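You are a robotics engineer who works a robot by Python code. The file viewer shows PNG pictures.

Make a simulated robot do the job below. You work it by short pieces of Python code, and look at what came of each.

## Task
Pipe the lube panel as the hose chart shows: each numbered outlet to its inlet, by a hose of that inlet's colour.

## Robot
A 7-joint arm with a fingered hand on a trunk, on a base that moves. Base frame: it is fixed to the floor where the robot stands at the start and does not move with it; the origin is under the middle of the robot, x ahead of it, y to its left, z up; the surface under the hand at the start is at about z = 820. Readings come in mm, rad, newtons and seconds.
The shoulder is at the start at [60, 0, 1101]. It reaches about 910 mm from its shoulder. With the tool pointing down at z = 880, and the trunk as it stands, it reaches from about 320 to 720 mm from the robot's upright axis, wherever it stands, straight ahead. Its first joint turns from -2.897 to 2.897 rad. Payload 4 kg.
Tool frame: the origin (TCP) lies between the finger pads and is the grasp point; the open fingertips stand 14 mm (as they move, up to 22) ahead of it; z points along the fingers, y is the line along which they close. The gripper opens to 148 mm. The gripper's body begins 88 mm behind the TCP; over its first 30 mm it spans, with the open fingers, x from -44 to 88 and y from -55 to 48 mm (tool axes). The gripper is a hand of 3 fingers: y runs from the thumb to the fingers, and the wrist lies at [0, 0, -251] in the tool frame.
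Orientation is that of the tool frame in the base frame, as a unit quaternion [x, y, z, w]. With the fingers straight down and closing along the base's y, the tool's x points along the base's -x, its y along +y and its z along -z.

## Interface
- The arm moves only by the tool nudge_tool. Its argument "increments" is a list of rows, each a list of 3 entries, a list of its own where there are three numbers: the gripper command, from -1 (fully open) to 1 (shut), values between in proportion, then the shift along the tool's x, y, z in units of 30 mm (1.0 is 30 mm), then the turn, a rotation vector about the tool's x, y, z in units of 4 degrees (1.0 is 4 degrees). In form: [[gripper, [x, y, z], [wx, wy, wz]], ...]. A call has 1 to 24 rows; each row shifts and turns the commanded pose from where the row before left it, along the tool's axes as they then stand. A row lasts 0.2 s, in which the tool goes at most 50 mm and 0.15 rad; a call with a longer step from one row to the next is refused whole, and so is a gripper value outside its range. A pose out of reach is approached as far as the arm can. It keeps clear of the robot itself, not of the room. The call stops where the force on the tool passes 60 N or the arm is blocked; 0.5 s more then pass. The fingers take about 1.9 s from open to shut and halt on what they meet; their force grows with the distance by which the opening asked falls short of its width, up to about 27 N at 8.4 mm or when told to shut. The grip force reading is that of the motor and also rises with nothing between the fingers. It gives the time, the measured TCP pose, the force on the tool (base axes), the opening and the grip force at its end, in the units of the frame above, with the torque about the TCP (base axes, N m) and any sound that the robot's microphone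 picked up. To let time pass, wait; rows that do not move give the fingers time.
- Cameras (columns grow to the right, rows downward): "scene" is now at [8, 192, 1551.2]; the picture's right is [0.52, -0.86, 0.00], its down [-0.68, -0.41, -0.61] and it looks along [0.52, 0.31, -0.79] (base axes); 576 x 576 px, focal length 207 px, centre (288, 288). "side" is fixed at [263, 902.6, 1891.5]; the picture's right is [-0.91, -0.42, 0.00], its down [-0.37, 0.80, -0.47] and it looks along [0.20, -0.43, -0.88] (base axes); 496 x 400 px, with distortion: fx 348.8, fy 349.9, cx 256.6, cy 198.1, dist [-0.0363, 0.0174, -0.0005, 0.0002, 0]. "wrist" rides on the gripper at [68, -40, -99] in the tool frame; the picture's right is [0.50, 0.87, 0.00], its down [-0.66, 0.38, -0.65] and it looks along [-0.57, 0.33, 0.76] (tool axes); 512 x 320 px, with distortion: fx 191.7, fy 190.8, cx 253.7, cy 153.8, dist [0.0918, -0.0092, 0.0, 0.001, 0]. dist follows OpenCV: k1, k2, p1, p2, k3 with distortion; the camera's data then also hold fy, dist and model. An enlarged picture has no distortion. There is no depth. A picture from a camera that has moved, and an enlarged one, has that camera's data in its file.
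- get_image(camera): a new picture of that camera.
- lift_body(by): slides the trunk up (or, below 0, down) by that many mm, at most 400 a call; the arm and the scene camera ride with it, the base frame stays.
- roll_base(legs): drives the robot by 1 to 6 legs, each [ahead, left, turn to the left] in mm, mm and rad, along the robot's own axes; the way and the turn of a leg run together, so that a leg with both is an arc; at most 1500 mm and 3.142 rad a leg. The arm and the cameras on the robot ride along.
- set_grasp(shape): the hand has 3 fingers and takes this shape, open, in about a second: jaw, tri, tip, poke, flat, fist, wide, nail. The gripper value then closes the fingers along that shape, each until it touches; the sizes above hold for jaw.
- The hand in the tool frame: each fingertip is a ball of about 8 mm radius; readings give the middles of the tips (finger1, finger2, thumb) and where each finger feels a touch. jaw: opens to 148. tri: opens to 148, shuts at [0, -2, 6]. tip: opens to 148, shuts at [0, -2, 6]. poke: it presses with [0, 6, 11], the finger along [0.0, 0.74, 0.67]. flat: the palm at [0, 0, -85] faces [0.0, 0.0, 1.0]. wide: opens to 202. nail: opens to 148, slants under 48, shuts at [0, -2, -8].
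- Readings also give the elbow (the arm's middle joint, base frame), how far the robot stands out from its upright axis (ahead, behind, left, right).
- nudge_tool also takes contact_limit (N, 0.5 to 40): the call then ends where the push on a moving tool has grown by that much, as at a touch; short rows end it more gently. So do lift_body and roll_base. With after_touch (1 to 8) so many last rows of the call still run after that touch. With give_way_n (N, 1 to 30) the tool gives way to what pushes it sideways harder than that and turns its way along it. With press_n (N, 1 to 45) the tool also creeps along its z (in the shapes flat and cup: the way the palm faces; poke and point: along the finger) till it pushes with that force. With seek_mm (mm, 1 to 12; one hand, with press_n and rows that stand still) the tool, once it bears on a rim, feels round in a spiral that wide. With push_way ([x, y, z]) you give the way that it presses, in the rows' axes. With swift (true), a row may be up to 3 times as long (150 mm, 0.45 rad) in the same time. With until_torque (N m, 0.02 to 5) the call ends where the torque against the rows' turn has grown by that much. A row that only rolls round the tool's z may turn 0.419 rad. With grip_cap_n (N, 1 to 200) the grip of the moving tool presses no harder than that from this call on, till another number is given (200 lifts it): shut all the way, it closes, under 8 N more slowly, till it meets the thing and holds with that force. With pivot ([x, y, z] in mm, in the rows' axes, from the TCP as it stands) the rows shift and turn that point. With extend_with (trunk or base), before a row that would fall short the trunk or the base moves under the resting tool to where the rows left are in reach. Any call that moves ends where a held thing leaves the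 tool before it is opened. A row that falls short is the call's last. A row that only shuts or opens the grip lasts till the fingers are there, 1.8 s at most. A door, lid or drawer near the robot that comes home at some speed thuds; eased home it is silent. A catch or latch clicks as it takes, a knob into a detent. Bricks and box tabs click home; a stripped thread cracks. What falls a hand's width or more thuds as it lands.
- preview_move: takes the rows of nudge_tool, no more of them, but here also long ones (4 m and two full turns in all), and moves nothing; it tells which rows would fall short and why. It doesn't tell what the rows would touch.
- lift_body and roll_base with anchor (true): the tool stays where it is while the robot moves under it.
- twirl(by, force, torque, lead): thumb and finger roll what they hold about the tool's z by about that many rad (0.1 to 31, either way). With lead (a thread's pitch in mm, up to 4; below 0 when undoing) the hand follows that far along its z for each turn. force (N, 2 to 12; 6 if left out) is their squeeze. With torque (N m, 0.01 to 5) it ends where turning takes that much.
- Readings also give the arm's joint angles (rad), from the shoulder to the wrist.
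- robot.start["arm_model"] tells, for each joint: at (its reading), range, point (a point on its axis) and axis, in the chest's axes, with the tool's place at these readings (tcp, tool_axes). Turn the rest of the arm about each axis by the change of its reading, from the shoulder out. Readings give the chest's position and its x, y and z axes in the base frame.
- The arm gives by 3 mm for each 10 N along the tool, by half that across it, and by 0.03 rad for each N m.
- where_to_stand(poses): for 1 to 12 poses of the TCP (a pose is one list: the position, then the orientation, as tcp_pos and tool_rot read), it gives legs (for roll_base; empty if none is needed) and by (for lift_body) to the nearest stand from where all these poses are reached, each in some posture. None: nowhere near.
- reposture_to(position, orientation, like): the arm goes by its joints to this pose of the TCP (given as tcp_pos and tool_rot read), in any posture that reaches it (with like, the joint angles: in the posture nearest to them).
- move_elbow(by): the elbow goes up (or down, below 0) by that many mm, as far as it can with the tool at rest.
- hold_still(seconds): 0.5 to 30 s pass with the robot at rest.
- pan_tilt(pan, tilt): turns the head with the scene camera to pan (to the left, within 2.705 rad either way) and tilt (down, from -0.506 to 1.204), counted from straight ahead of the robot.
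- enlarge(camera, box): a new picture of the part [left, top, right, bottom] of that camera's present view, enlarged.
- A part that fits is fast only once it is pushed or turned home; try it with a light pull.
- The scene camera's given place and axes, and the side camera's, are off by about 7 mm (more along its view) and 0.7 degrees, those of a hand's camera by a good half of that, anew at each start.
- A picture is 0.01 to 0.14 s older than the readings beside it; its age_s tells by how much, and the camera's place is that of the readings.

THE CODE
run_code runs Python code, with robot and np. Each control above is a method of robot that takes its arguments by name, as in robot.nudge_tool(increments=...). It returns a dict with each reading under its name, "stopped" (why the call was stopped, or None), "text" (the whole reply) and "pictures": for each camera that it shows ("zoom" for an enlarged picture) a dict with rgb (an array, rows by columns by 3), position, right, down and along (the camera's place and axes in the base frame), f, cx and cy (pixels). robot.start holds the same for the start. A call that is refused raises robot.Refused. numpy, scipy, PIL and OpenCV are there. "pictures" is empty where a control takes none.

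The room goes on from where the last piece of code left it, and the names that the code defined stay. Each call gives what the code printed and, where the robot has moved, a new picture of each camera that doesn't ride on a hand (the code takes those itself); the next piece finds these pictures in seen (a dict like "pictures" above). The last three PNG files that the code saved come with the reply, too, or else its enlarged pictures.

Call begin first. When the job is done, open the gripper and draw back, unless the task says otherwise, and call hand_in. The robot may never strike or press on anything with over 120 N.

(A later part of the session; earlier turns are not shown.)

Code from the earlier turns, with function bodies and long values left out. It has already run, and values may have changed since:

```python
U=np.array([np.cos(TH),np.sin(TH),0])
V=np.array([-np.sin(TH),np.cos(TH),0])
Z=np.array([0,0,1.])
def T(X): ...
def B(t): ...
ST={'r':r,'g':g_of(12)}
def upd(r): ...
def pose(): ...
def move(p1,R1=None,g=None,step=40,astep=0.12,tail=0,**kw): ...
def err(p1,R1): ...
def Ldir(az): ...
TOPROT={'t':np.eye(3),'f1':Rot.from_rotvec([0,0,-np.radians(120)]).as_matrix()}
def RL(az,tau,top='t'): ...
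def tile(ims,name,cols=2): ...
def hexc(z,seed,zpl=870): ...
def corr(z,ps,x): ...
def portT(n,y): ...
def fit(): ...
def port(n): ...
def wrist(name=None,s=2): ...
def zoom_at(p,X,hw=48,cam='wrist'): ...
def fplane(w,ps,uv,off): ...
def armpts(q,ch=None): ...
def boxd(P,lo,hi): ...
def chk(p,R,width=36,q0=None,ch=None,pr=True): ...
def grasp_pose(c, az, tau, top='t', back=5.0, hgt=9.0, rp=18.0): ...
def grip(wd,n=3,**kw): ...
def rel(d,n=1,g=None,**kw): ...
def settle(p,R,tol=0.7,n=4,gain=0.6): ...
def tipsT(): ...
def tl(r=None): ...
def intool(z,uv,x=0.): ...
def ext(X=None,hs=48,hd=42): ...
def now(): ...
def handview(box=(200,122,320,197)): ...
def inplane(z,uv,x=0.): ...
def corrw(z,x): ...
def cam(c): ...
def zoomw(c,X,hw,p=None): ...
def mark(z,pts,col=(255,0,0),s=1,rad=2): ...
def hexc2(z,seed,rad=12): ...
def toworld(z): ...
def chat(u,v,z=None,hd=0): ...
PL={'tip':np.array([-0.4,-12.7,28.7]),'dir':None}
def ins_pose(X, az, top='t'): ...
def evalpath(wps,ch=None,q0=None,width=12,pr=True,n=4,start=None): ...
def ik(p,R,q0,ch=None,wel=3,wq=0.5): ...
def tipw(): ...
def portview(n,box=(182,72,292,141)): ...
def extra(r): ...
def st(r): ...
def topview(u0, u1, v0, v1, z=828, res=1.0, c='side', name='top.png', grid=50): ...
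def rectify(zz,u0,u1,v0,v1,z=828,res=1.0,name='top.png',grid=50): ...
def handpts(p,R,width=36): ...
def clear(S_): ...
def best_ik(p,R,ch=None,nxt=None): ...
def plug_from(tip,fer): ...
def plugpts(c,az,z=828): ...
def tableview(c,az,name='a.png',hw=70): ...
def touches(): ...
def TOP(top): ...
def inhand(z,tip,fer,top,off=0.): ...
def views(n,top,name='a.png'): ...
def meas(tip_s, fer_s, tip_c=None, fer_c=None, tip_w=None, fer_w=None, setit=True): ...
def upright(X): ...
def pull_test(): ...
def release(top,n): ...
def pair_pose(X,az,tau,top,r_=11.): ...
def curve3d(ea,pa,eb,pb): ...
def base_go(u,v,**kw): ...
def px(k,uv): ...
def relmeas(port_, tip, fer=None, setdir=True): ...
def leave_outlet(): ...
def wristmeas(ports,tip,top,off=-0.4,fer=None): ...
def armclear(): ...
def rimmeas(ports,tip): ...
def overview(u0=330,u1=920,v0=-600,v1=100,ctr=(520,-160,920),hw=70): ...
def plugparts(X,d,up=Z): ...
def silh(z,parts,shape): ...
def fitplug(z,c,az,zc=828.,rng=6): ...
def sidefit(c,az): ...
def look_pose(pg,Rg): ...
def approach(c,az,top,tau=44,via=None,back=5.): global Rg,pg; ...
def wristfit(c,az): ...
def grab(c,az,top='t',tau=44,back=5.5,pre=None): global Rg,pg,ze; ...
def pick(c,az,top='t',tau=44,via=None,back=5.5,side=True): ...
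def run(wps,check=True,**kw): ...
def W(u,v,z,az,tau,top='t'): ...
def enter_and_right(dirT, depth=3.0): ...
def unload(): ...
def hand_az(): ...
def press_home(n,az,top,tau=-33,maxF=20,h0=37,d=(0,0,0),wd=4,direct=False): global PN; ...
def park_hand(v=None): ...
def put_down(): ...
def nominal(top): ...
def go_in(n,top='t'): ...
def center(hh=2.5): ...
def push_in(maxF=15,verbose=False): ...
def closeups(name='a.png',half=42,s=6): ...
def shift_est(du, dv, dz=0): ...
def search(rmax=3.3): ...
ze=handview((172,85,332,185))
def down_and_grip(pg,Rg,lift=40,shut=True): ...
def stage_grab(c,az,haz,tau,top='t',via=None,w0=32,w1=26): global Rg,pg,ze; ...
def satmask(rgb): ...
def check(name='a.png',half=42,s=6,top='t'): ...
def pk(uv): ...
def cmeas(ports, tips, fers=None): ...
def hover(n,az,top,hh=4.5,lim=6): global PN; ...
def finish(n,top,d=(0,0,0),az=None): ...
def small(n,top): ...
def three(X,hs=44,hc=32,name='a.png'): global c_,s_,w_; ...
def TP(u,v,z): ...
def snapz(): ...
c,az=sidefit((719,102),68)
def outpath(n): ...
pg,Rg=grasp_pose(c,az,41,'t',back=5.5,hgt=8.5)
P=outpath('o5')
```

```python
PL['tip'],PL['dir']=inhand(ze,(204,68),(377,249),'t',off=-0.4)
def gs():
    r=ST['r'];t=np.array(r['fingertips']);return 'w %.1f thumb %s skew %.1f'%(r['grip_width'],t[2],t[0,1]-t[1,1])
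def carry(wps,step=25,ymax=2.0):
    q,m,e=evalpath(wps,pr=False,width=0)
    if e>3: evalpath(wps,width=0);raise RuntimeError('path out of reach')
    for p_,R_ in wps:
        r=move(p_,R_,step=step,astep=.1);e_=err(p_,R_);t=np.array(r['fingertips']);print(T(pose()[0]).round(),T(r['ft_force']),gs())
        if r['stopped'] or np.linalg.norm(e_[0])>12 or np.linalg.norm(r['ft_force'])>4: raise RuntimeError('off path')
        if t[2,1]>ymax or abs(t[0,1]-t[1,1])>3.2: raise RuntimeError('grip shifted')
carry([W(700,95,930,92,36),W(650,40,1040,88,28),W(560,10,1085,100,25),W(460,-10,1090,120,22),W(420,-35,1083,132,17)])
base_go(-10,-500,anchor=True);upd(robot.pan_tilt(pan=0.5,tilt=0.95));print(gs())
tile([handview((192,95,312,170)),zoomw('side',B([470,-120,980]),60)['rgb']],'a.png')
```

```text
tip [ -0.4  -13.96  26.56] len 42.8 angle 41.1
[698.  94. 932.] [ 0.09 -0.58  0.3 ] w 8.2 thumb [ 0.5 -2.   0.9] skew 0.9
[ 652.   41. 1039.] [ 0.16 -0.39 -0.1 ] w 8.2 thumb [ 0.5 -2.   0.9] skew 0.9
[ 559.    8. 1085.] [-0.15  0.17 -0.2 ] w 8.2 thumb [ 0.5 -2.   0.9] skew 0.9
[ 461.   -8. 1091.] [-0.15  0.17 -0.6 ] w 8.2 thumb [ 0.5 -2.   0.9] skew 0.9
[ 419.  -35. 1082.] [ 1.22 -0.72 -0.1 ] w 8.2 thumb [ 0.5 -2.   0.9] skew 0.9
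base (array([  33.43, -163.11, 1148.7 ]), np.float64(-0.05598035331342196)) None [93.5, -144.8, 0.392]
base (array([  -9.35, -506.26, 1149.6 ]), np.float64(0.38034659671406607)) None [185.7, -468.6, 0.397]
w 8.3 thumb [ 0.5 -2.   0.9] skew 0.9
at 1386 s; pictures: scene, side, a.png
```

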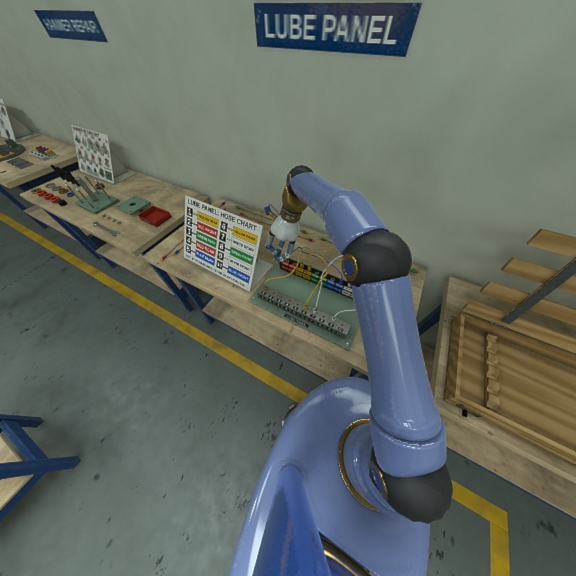

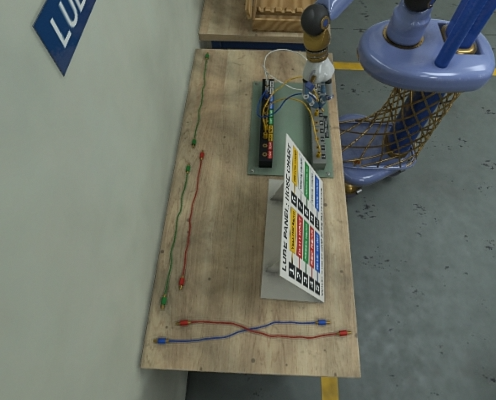

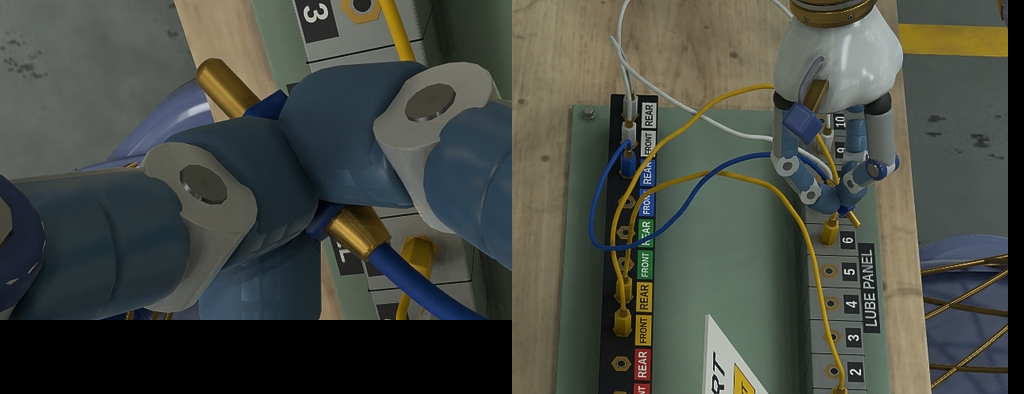

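```python
carry([W(370,-90,1110,150,20),W(305,-170,1125,166,20),W(285,-190,1120,170,18)]);now()
three([480,-170,980],64,44)
```

```text
[ 369.  -88. 1109.] [ 0.72 -0.08 -0.8 ] w 8.3 thumb [ 0.5 -2.   0.9] skew 0.9
[ 303. -171. 1127.] [0.65 0.27 0.3 ] w 8.3 thumb [-0.1 -0.3  1.2] skew 0.9
[ 287. -192. 1120.] [-0.09  0.04  0.3 ] w 8.3 thumb [-0.1 -0.3  1.2] skew 0.9
at 1390 s; pictures: scene, side, a.png
```

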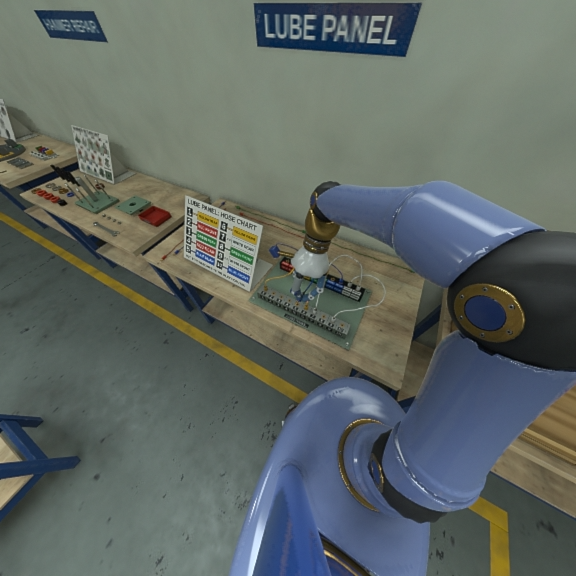

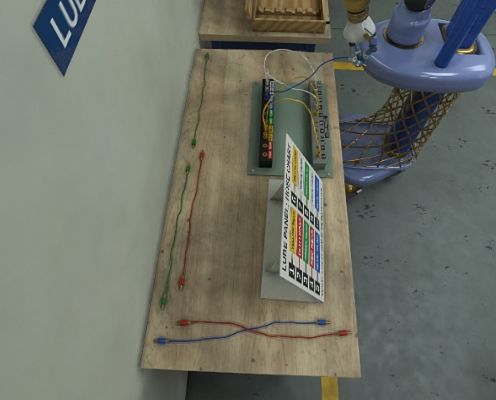

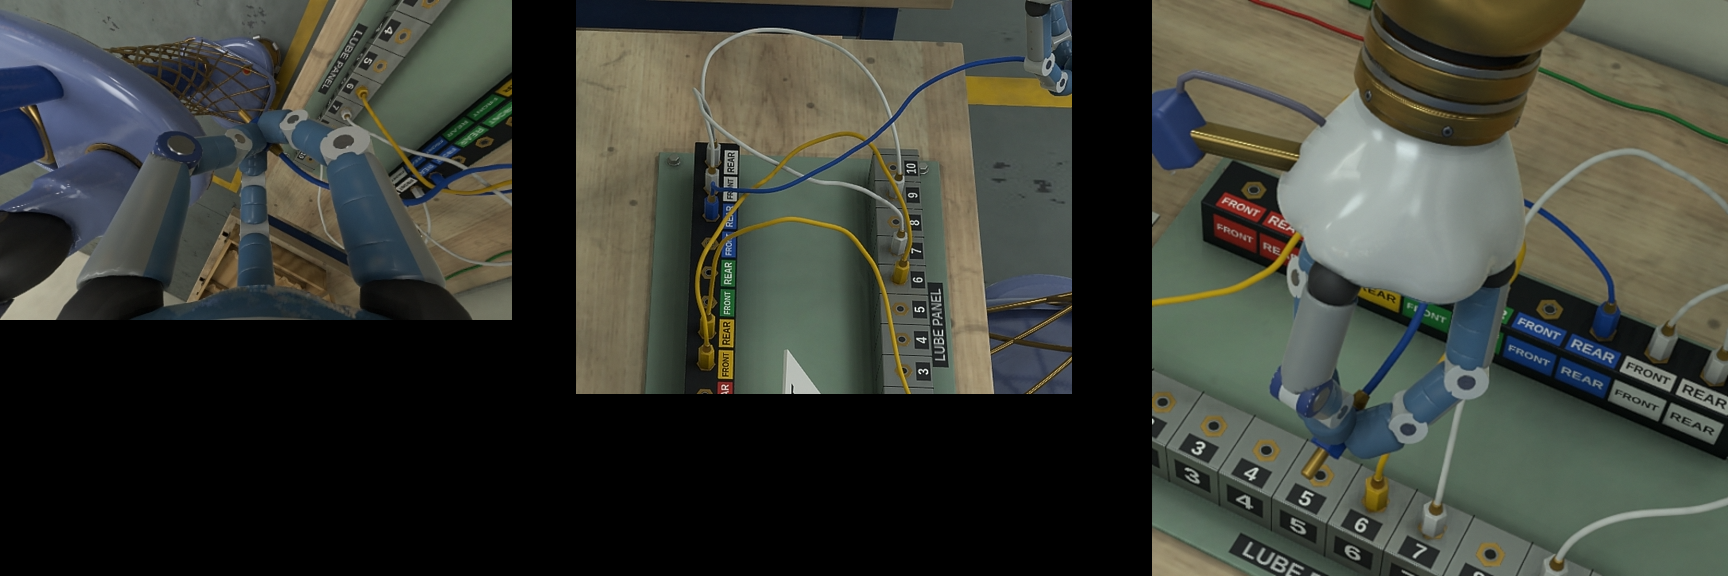

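```python
v=T(port('o5'))[1]
carry([W(310,-150,1060,174,0),W(345,v,1000,178,-25),ins_pose(port('o5')+Z*45,180,'t')],step=20,ymax=2.6)
hover('o5',180,'t');print(gs())
```

```text
[ 310. -148. 1057.] [ 0.39 -0.38  0.2 ] w 8.6 thumb [-0.1 -0.3  1.2] skew 0.9
[ 346. -137. 1002.] [-0.23  0.75  0.  ] w 8.7 thumb [-0.3 -1.2 -0.3] skew 0.9
[ 381. -136.  944.] [-0.32  0.78 -0.4 ] w 8.7 thumb [-0.3 -1.2 -0.3] skew 1.5
t 1397.4 T [ 383.27 -136.68  903.7 ] F(T) [-0.34 -0.29 -0.2 ] w 8.7 ff 27.1 stop None q [-1.456, 0.801, -0.304, 2.054, -1.541, 0.595, 2.728]
tip est [ 0.09 -0.77  4.56] F [-0.02  0.22 -0.7 ]
  tips [[10.5, 3.3, 3.9], [-10.7, 1.8, 5.2], [-0.3, -1.2, -0.3]] touch [[5.6, 4.5, 10.1], [-5.9, 4.0, 9.8], None] []
w 8.7 thumb [-0.3 -1.2 -0.3] skew 1.5
at 1398 s; pictures: scene, side, a.png
```

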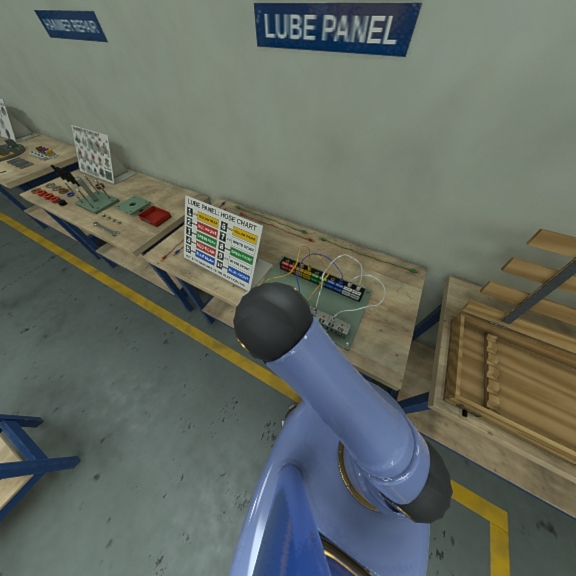

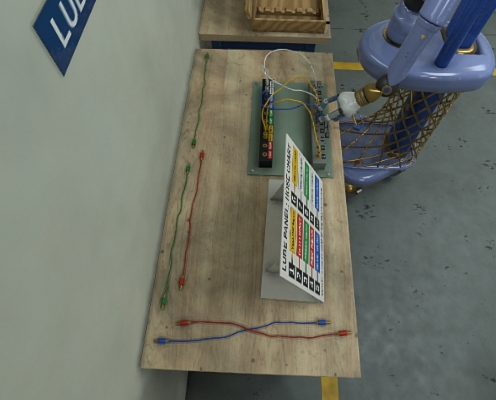

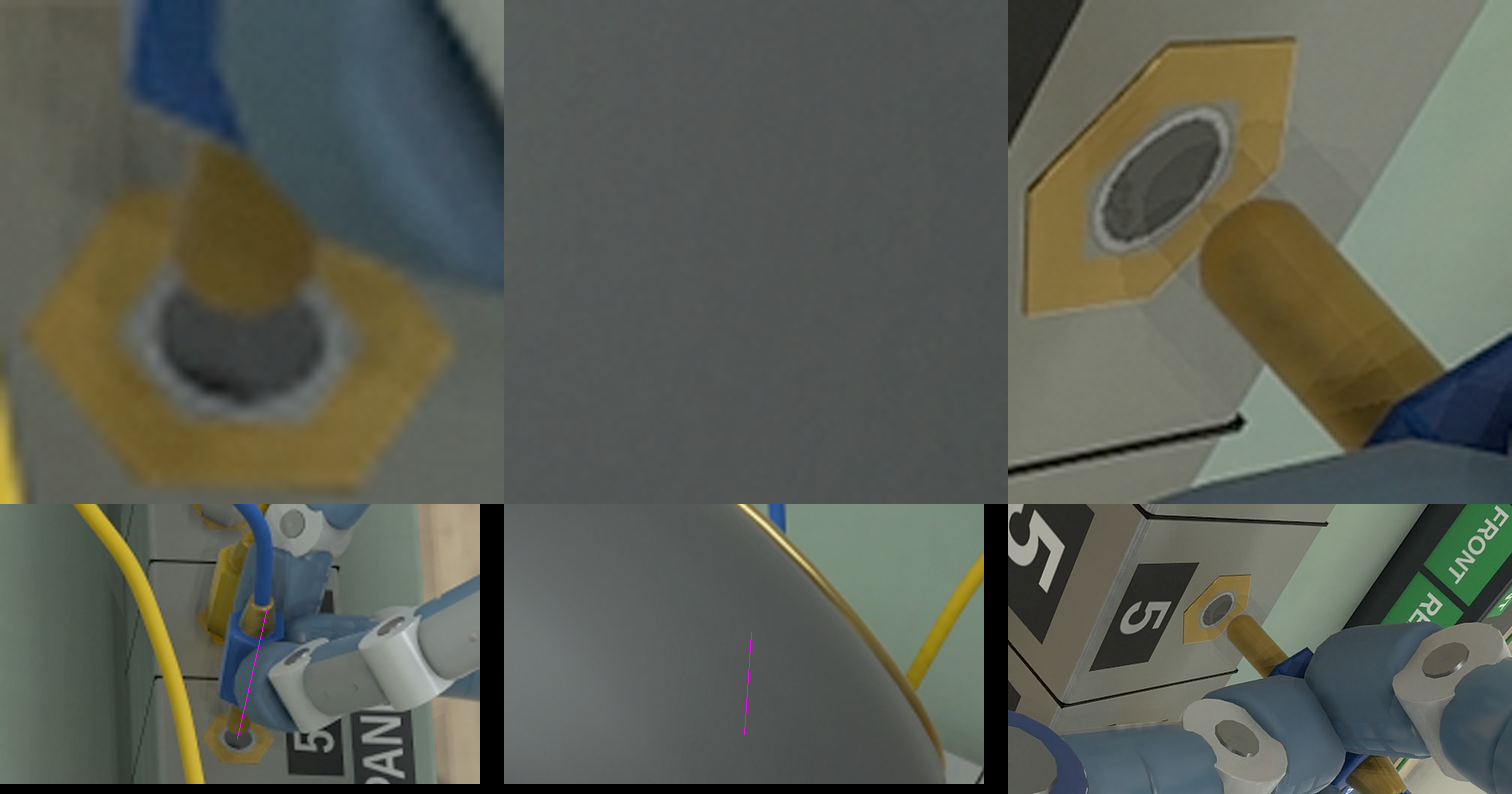

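```python
cmeas([(241,342),(1162,180)],[(245,270),(1232,229)])
center(2.0);check();print(gs())
```

```text
tip [0.63 0.19 4.31] [0.4, 0.4] was [ 0.09 -0.77  4.56]
centre [-0.36 -0.04  3.14] 2
tip est [-0.36 -0.04  3.14] F [0.11 0.28 0.2 ]
  tips [[10.5, 3.3, 3.9], [-10.7, 1.8, 5.2], [-0.3, -1.2, -0.3]] touch [[5.2, 4.8, 9.9], [-6.2, 3.7, 10.5], None] []
w 8.7 thumb [-0.3 -1.2 -0.3] skew 1.5
at 1401 s; pictures: scene, side, a.png
```

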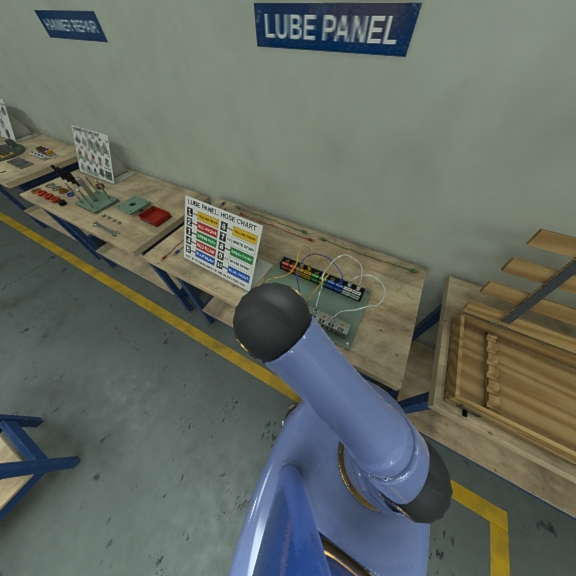

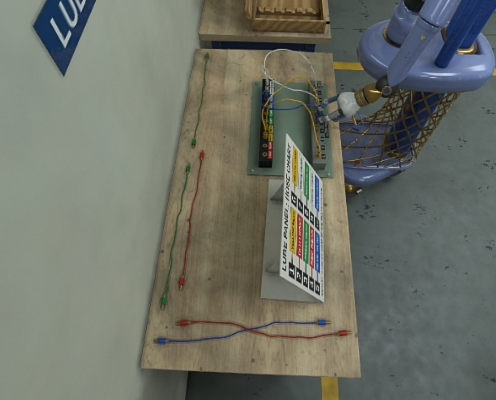

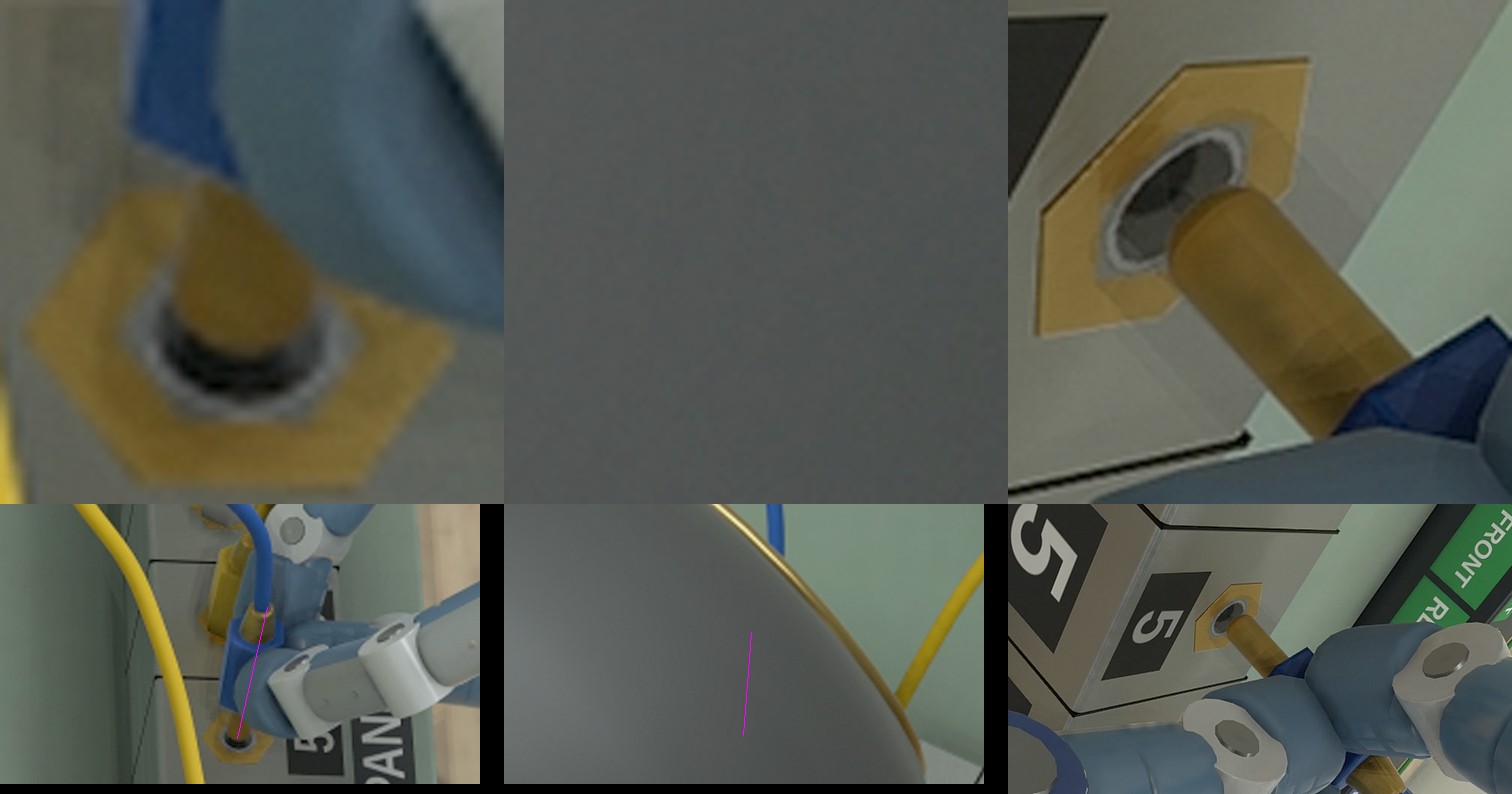

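```python
cmeas([(241,342),(1174,197)],[(243,314),(1204,222)])
finish('o5','t',az=180)
```

```text
tip [0.29 0.02 1.88] [0.05, 0.05] was [-0.36 -0.04  3.14]
heard snap at [ -0.69   0.01 -16.78] [-1.53  1.28  9.7 ]
snap -0.3:-0.2 -1.9:-1.1 -2.1:-0.2 -2.3:-0.1 -4.5:0.9 -3.5:3.1 -6.7:3.1 -7.8:3.2 -8.2:6.6 -9.5:6.0 -10.0:9.0 -11.6:9.9 -11.8:12.0 -15.3:10.2 -16.2:11.0 -16.8:9.7 [ -0.69   0.01 -16.78] [-1.53  1.28  9.7 ]
pull [-0.22 -0.02 -3.9 ] rose 1.5 True None
released o5 [0.35 0.07 0.2 ] None
o5 snap ['o7', 'i10', 'i9', 'o9', 'i4', 'o1', 'i3', 'o6', 'i8', 'o5'] {'plugs': 99}
at 1414 s; pictures: scene, side, a.png
```

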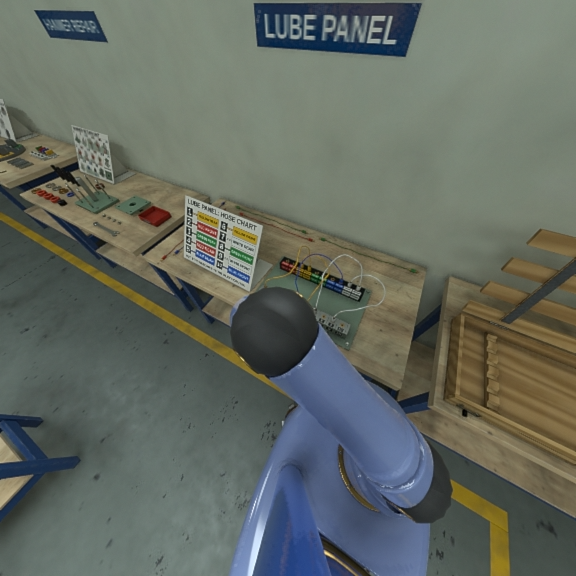

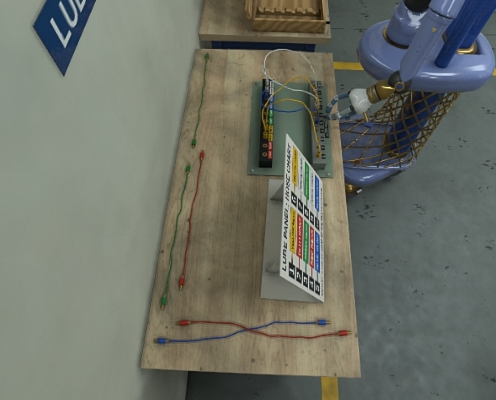

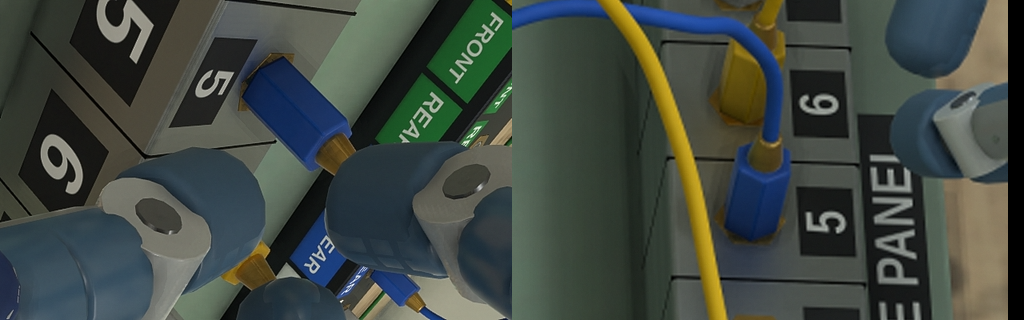

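```python
rel(-U*25+Z*15,2);leave_outlet();park_hand();base_go(30,-250);upd(robot.pan_tilt(pan=0,tilt=0.95));now()
im,_=topview(300,920,-600,720,res=1.0,name='b.png')
tile([zoomw('scene',B([500,-170,920]),56),zoomw('side',B([500,-190,930]),66)['rgb']],'a.png')
```

```text
base (array([  29.64, -254.3 , 1148.9 ]), np.float64(0.29307663400427475)) None [126.9, -224.5, 0.398]
at 1424 s; pictures: scene, side, b.png, a.png
```

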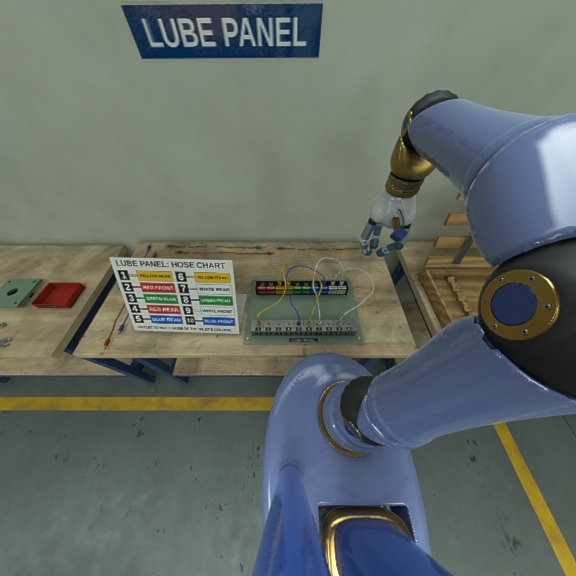

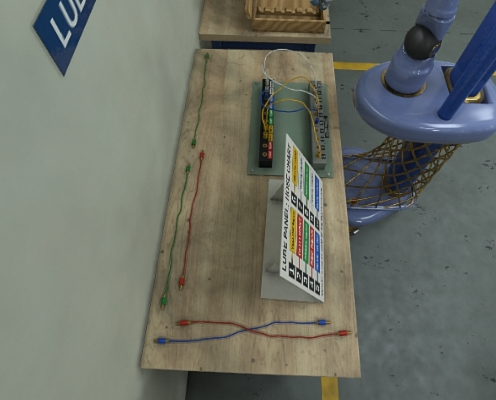

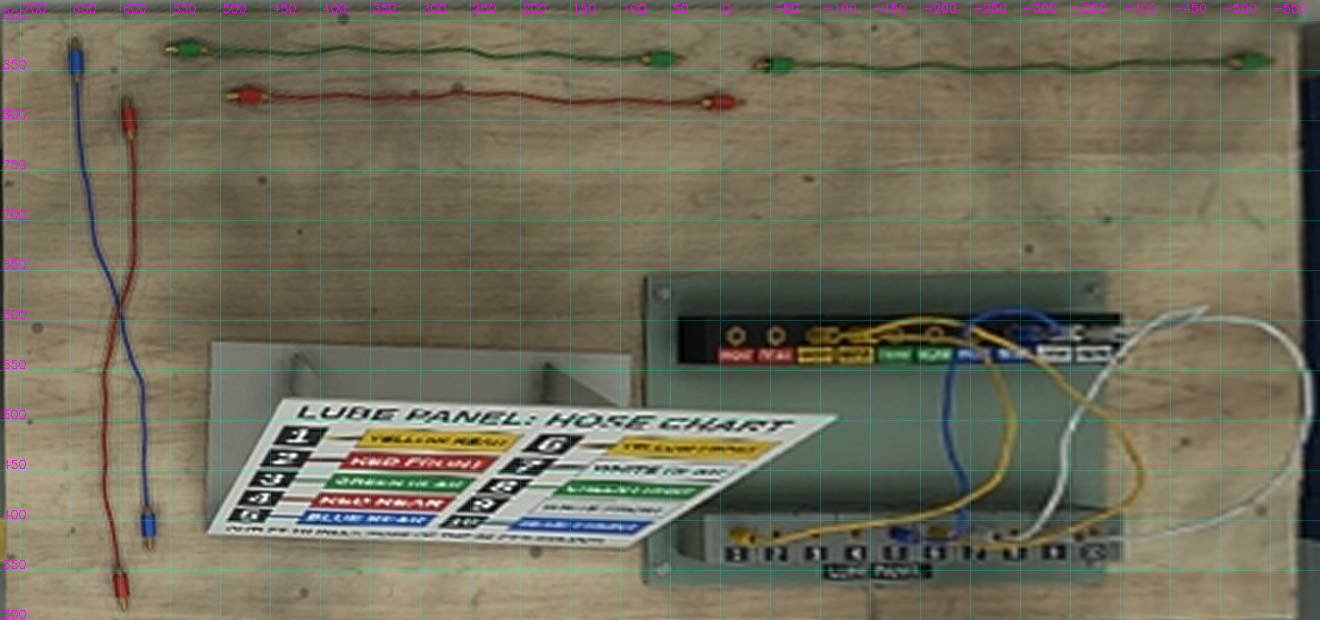

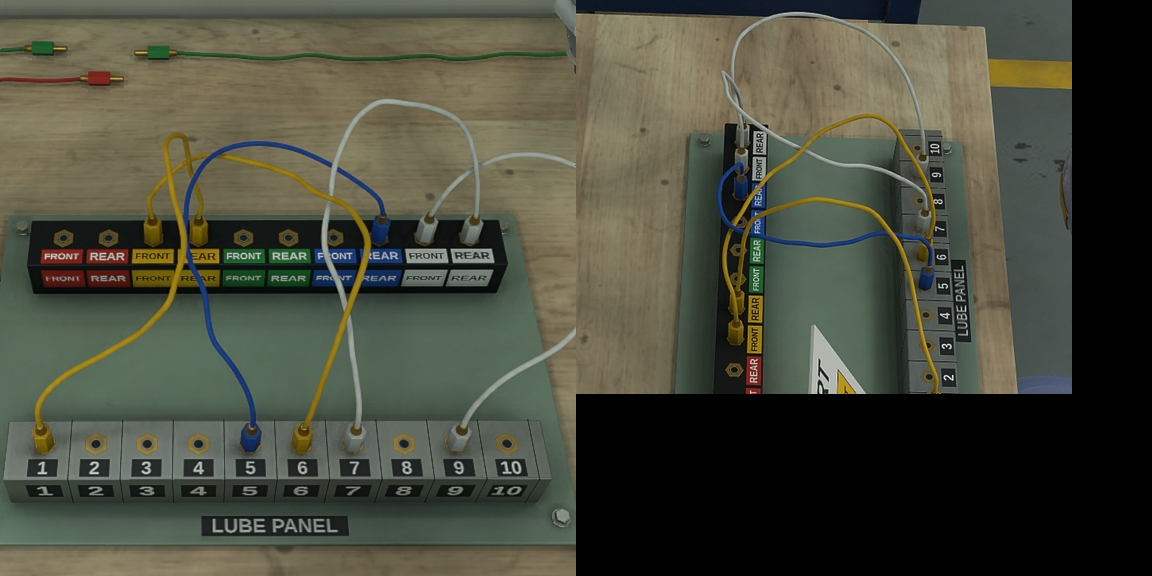

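```python
print(TOPROT.keys())
base_go(58,-200)
c,az=sidefit((817,2),-90)
for haz,tau,top in[(70,40,'t'),(62,40,'t')]+[(65,40,k) for k in TOPROT if k!='t']:
    pg,Rg=grasp_pose(c,haz,tau,top,back=0,hgt=8.5);ph=B([680,-90,1200]);q0=best_ik(ph,Rg);print(haz,tau,top,q0)
    if q0 is not None: evalpath([(pg+Z*130,Rg),(pg,Rg),W(760,-100,875,72,38,top),W(700,-200,875,80,34,top),W(682,-285,850,88,32,top)],None,q0,28,start=(ph,Rg))
```

```text
dict_keys(['t', 'f1', 'f2'])
base (array([  57.48, -199.37, 1148.7 ]), np.float64(0.02598737886404633)) None [129.5, -160.6, 0.395]
side fit [816.7   2.8] -91.3 q 0.74
70 40 t [0.09 0.47 0.01 1.33 0.71 1.22 1.62]
[818.   6. 970.] [-0.08  1.22 -0.    0.68  0.74  1.05  1.68] m 0.64 e 0.7 {'h_wall': 15}
[818.   6. 840.] [-0.08  1.49 -0.    0.53  0.8   0.96  1.58] m 0.49 e 1.3 {'h_wall': 15, 'h_table': -1}
[ 760. -100.  875.] [ 0.08  1.16 -0.    1.1   0.86  0.91  1.25] m 0.69 e 0.7 {'h_table': 8}
[ 700. -200.  875.] [ 0.24  1.08 -0.    1.25  0.72  1.    1.05] m 0.93 e 0.3 {}
[ 682. -285.  850.] [ 0.37  1.2  -0.    1.06  0.58  1.16  0.92] m 0.85 e 0.4 {'h_table': 10, 'h_plate': 12}
62 40 t [0.08 0.41 0.01 1.44 0.72 1.09 1.72]
[818.   5. 970.] [-0.1   1.12 -0.    0.88  0.78  0.87  1.73] m 0.85 e 0.4 {}
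[818.   5. 840.] [-0.1   1.37 -0.    0.78  0.88  0.77  1.57] m 0.69 e 0.6 {'h_table': -1}
[ 760. -100.  875.] [ 0.08  1.16 -0.    1.1   0.86  0.91  1.25] m 0.75 e 0.5 {'h_table': 8}
[ 700. -200.  875.] [ 0.24  1.08 -0.    1.25  0.72  1.    1.05] m 0.93 e 0.3 {}
[ 682. -285.  850.] [ 0.37  1.2  -0.    1.06  0.58  1.16  0.92] m 0.85 e 0.4 {'h_table': 10, 'h_plate': 12}
65 40 f1 [ 0.08  0.43  0.01  1.4   0.72  1.14 -0.41]
[818.   6. 970.] [-0.09  1.15 -0.    0.82  0.76  0.93 -0.39] m 0.78 e 0.5 {}
[818.   6. 840.] [-0.09  1.41 -0.    0.7   0.85  0.83 -0.52] m 0.65 e 0.8 {'h_table': -1}
[ 760. -100.  875.] [ 0.08  1.16 -0.    1.1   0.86  0.91 -0.84] m 0.73 e 0.5 {'h_table': 8}
[ 700. -200.  875.] [ 0.24  1.08 -0.    1.25  0.72  1.   -1.05] m 0.93 e 0.3 {}
[ 682. -285.  850.] [ 0.37  1.2  -0.    1.06  0.58  1.16 -1.17] m 0.85 e 0.4 {'h_table': 10, 'h_plate': 12}
65 40 f2 [ 0.18  0.43  0.14  1.4   0.65  1.11 -2.47]
[818.   6. 970.] [-0.09  1.15 -0.    0.82  0.76  0.93 -2.48] m 0.44 e 0.5 {}
[818.   6. 840.] [-0.09  1.41 -0.    0.7   0.85  0.83 -2.62] m 0.39 e 0.8 {'h_table': -1}
[ 760. -100.  875.] [ 0.09  1.16  0.02  1.1   0.83  0.9  -2.93] m 0.07 e 0.5 {'h_table': 8}
[ 700. -200.  875.] [ 0.4   1.09  0.27  1.25  0.44  0.92 -3.  ] m 0.01 e 0.3 {}
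[ 682. -285.  850.] [ 0.62  1.26  0.51  1.06  0.04  1.08 -3.  ] m 0.01 e 0.4 {'h_table': 10, 'h_plate': 12}
at 1425 s; pictures: scene, side, 1949_zoom.png
```

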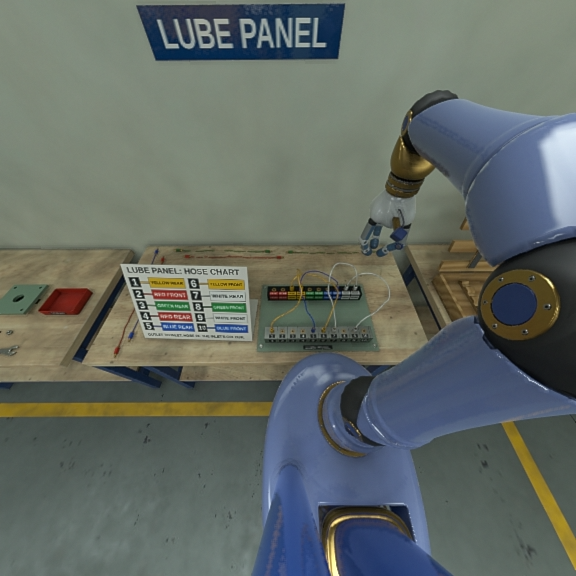

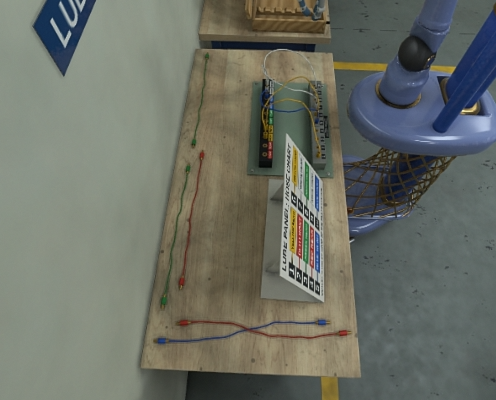

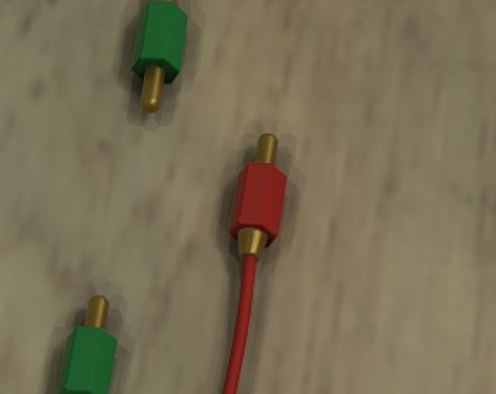

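```python
stage_grab(c,az,67,39,'t',via=(680,-90,1200))
```

```text
side fit [816.69   2.84] -91.3 q 0.74
[818.   6. 970.] [-0.09  1.18 -0.    0.75  0.73  0.99  1.72] m 0.71 e 0.5 {}
[818.   6. 840.] [-0.09  1.44 -0.    0.62  0.8   0.88  1.61] m 0.59 e 0.9 {'h_table': 0}
(array([-1.4,  1. ,  0.8]), np.float64(0.1))
down [-0.41 -0.56 -0.13] [-0.28 -0.42  1.9 ] tips z [829.15 828.41 848.11]
held: w 5.2 ff 27.5 [[10.3, 3.8, 4.8], [-9.8, 3.5, 4.7], [-0.8, -2.0, 2.3]] [[5.7, 5.6, 11.5], [-5.7, 4.7, 11.1], None] None
at 1448 s; pictures: scene, side, a.png
```

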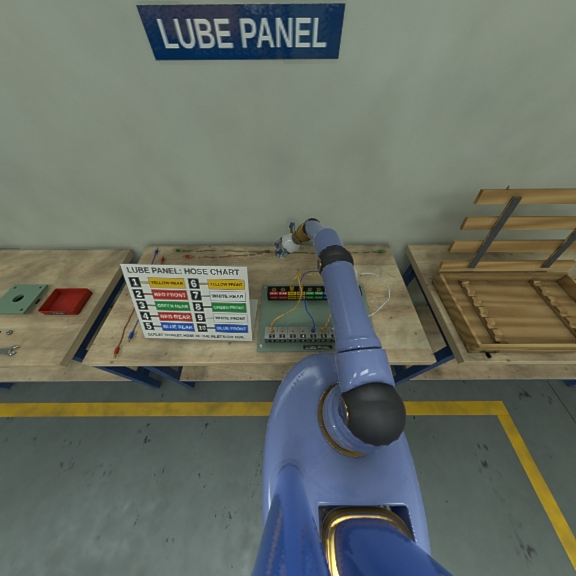

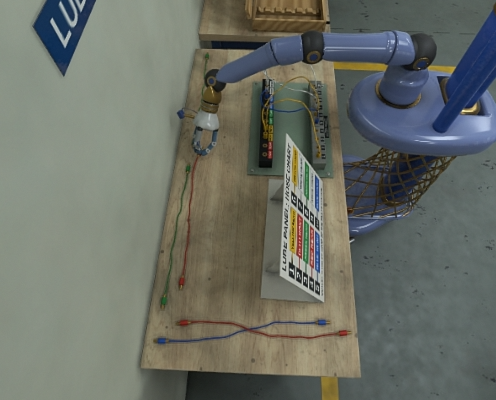

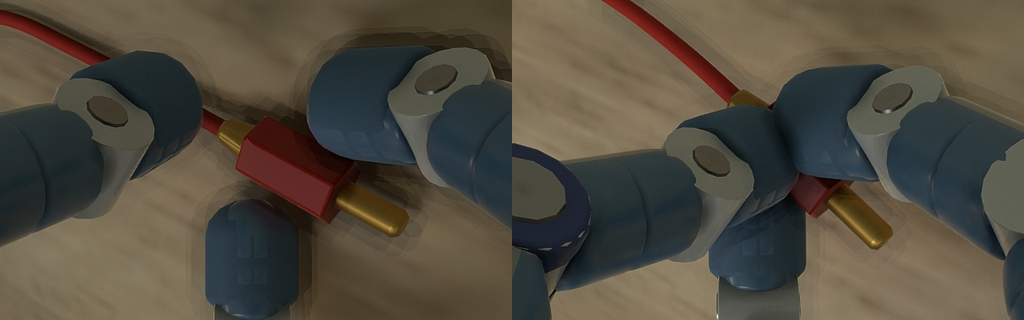

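```python
carry([W(745,-45,875,66,39),W(698,-130,875,74,39),W(690,-220,870,82,39),W(690,-280,856,86,39)],step=18,ymax=3)
put_down();move(B([640,-330,1150]),RL(70,20),step=30);move(B([480,-400,1230]),RL(0,0),step=35);now()
im,_=topview(600,920,-400,400,res=0.8,name='a.png')
```

```text
[744. -44. 875.] [ 0.41 -0.06 -1.7 ] w 5.4 thumb [ 0.  -1.2  1.9] skew 0.3
[ 699. -129.  876.] [-0.53  0.55 -0.3 ] w 5.3 thumb [ 0.  -1.2  1.9] skew 0.3
[ 689. -221.  869.] [ 0.15 -0.17 -0.5 ] w 5.3 thumb [ 0.  -1.2  1.9] skew 0.3
[ 691. -279.  856.] [ 0.29 -0.34 -0.3 ] w 5.4 thumb [ 0.  -1.2  1.9] skew 0.3
put [-0.4  0.6  1.1] True [833.98 834.24 839.37]
at 1464 s; pictures: scene, side, a.png
```

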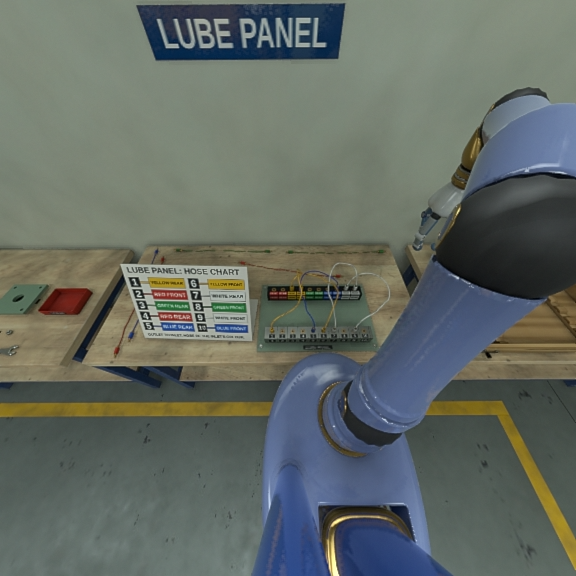

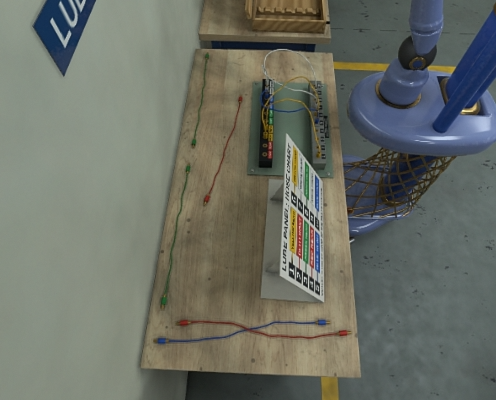

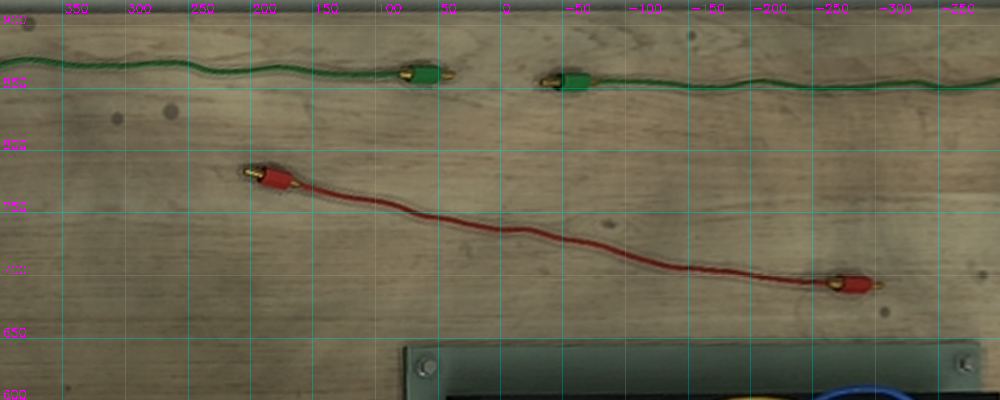

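```python
pick((693,-283),-92,'t',via=(600,-280,1230),tau=41,side=True)
```

```text
side fit [ 692.5  -278.88] -93.5 q 0.70
[ 693. -276.  970.] [-0.15  0.98 -0.    1.16 -0.74  1.27 -1.03] m 0.53 e 0.2 {}
[ 693. -276.  840.] [-0.15  1.24 -0.    1.08 -0.78  1.14 -0.9 ] m 0.78 e 0.4 {'h_table': 0, 'h_plate': 12}
t 1473.0 T [ 670.77 -258.14  877.8 ] F(T) [-0.11 -0.28 -0.1 ] w 38.5 ff 0.0 stop None q [-0.23, 1.101, -0.082, 1.257, -0.707, 1.103, -0.89]
{'plugs': 99}
wrist fit [ 691.28 -277.74] -93.5 q 0.79 shift [-1.22  1.13]
down [ 1.71  0.98 -0.93] [ 0.05 -0.67  1.5 ] [[680.8, -274.6, 819.5], [705.4, -275.9, 820.5], None] tips z [828.56 828.86 846.35]
held: w 4.9 ff 27.4 [[10.7, 3.7, 4.9], [-10.2, 4.5, 5.0], [0.4, 0.0, 3.0]] [[5.4, 7.4, 10.5], [-6.1, 6.7, 10.5], [0.4, 1.3, 8.6]] None
at 1488 s; pictures: scene, side, a.png
```

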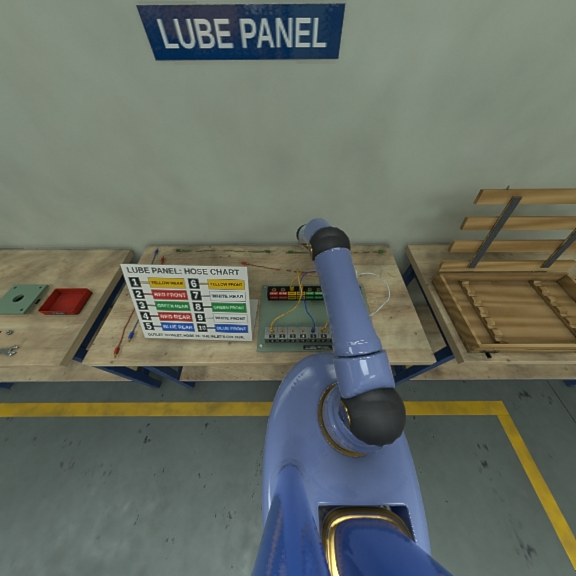

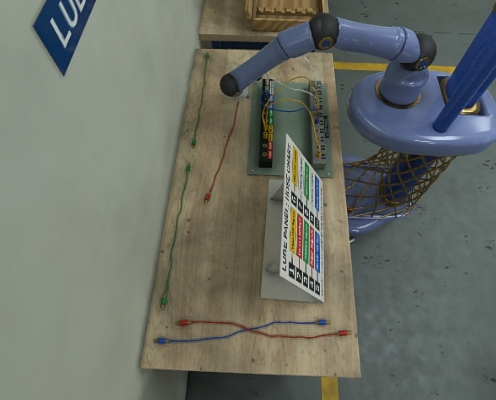

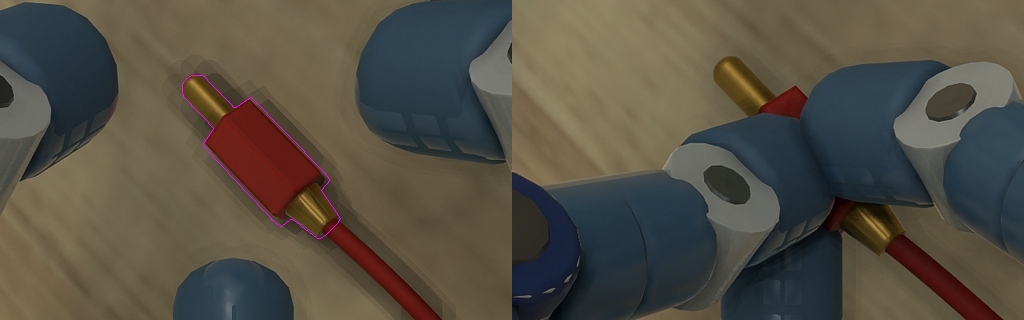

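```python
PL['tip'],PL['dir']=inhand(ze,(211,66),(381,243),'t',off=-0.4)
def inl_pre(n): return ins_pose(port(n)+Z*22+Ldir(-42)*14+V*5,-42,'t')
wps=[W(680,-310,900,-98,38),W(680,-290,950,-95,20),W(685,-200,1000,-80,-10),W(680,-100,1000,-60,-32),W(650,-15,950,-45,-46),inl_pre('i1')]
evalpath(wps+[ins_pose(port('i1')-Z*14,-42,'t')],width=0)
```

```text
tip [ -0.4  -12.71  28.38] len 42.5 angle 41.0
[ 680. -310.  900.] [-0.07  1.07 -0.    1.19 -0.72  1.15 -0.96] m 0.85 e 0.3 {}
[ 680. -290.  950.] [ 0.01  0.87  0.    1.29 -0.41  1.04 -1.27] m 0.90 e 0.2 {}
[ 685. -200. 1000.] [ 0.08  0.81  0.    1.21  0.18  1.17 -1.9 ] m 0.84 e 0.2 {}
[ 680. -100. 1000.] [ 0.03  1.05 -0.    0.85  0.47  1.56 -2.2 ] m 0.45 e 0.4 {}
[650. -15. 950.] [-0.08  1.4   0.01  0.43  0.6   1.84 -2.26] m 0.16 e 1.8 {}
[603.   2. 921.] [-0.12  1.26 -0.    0.84  0.61  1.67 -2.43] m 0.22 e 1.0 {}
[593.   6. 885.] [-0.13  1.3  -0.    0.89  0.61  1.6  -2.47] m 0.36 e 0.5 {'h_iblock': -4}
at 1488 s; pictures: none, as the robot has not moved
```

```python
wps[4]=W(632,-15,950,-45,-44)
carry(wps,step=20,ymax=2.6);hover('i1',-42,'t');print(gs())
```

```text
[ 680. -310.  898.] [-0.28  1.41 -0.2 ] w 4.9 thumb [ 0.8 -0.4  1.2] skew 0.7
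[ 680. -288.  952.] [0.71 0.14 0.5 ] w 4.9 thumb [-0.3  0.3  1.5] skew 0.7
[ 683. -202. 1000.] [-0.16  0.39 -0.5 ] w 4.9 thumb [-0.3  0.3  1.5] skew 0.7
[ 681.  -98. 1000.] [ 0.39 -0.38  0.7 ] w 4.9 thumb [-0.3  0.3  1.5] skew 0.7
[632. -16. 947.] [-1.12 -0.08 -0.3 ] w 5.2 thumb [-0.3  0.3  1.5] skew 0.7
[603.   1. 924.] [-0.23 -0.55  0.5 ] w 5.2 thumb [-0.3  0.3  1.5] skew 0.7
t 1500.7 T [591.72   5.69 902.7 ] F(T) [-0.01  0.76 -0.3 ] w 5.2 ff 27.2 stop None q [0.157, 1.353, 0.696, 0.913, -0.01, 1.518, -2.176]
tip est [-0.63 -0.45  2.85] F [ 1.17 -0.05 -0.2 ]
  tips [[11.0, 5.2, 5.3], [-10.2, 4.5, 5.0], [-0.3, 0.3, 1.5]] touch [[6.7, 7.4, 10.5], [-6.4, 7.4, 10.3], [-0.7, 0.8, 6.7]] []
w 5.2 thumb [-0.3  0.3  1.5] skew 0.7
at 1501 s; pictures: scene, side, a.png
```

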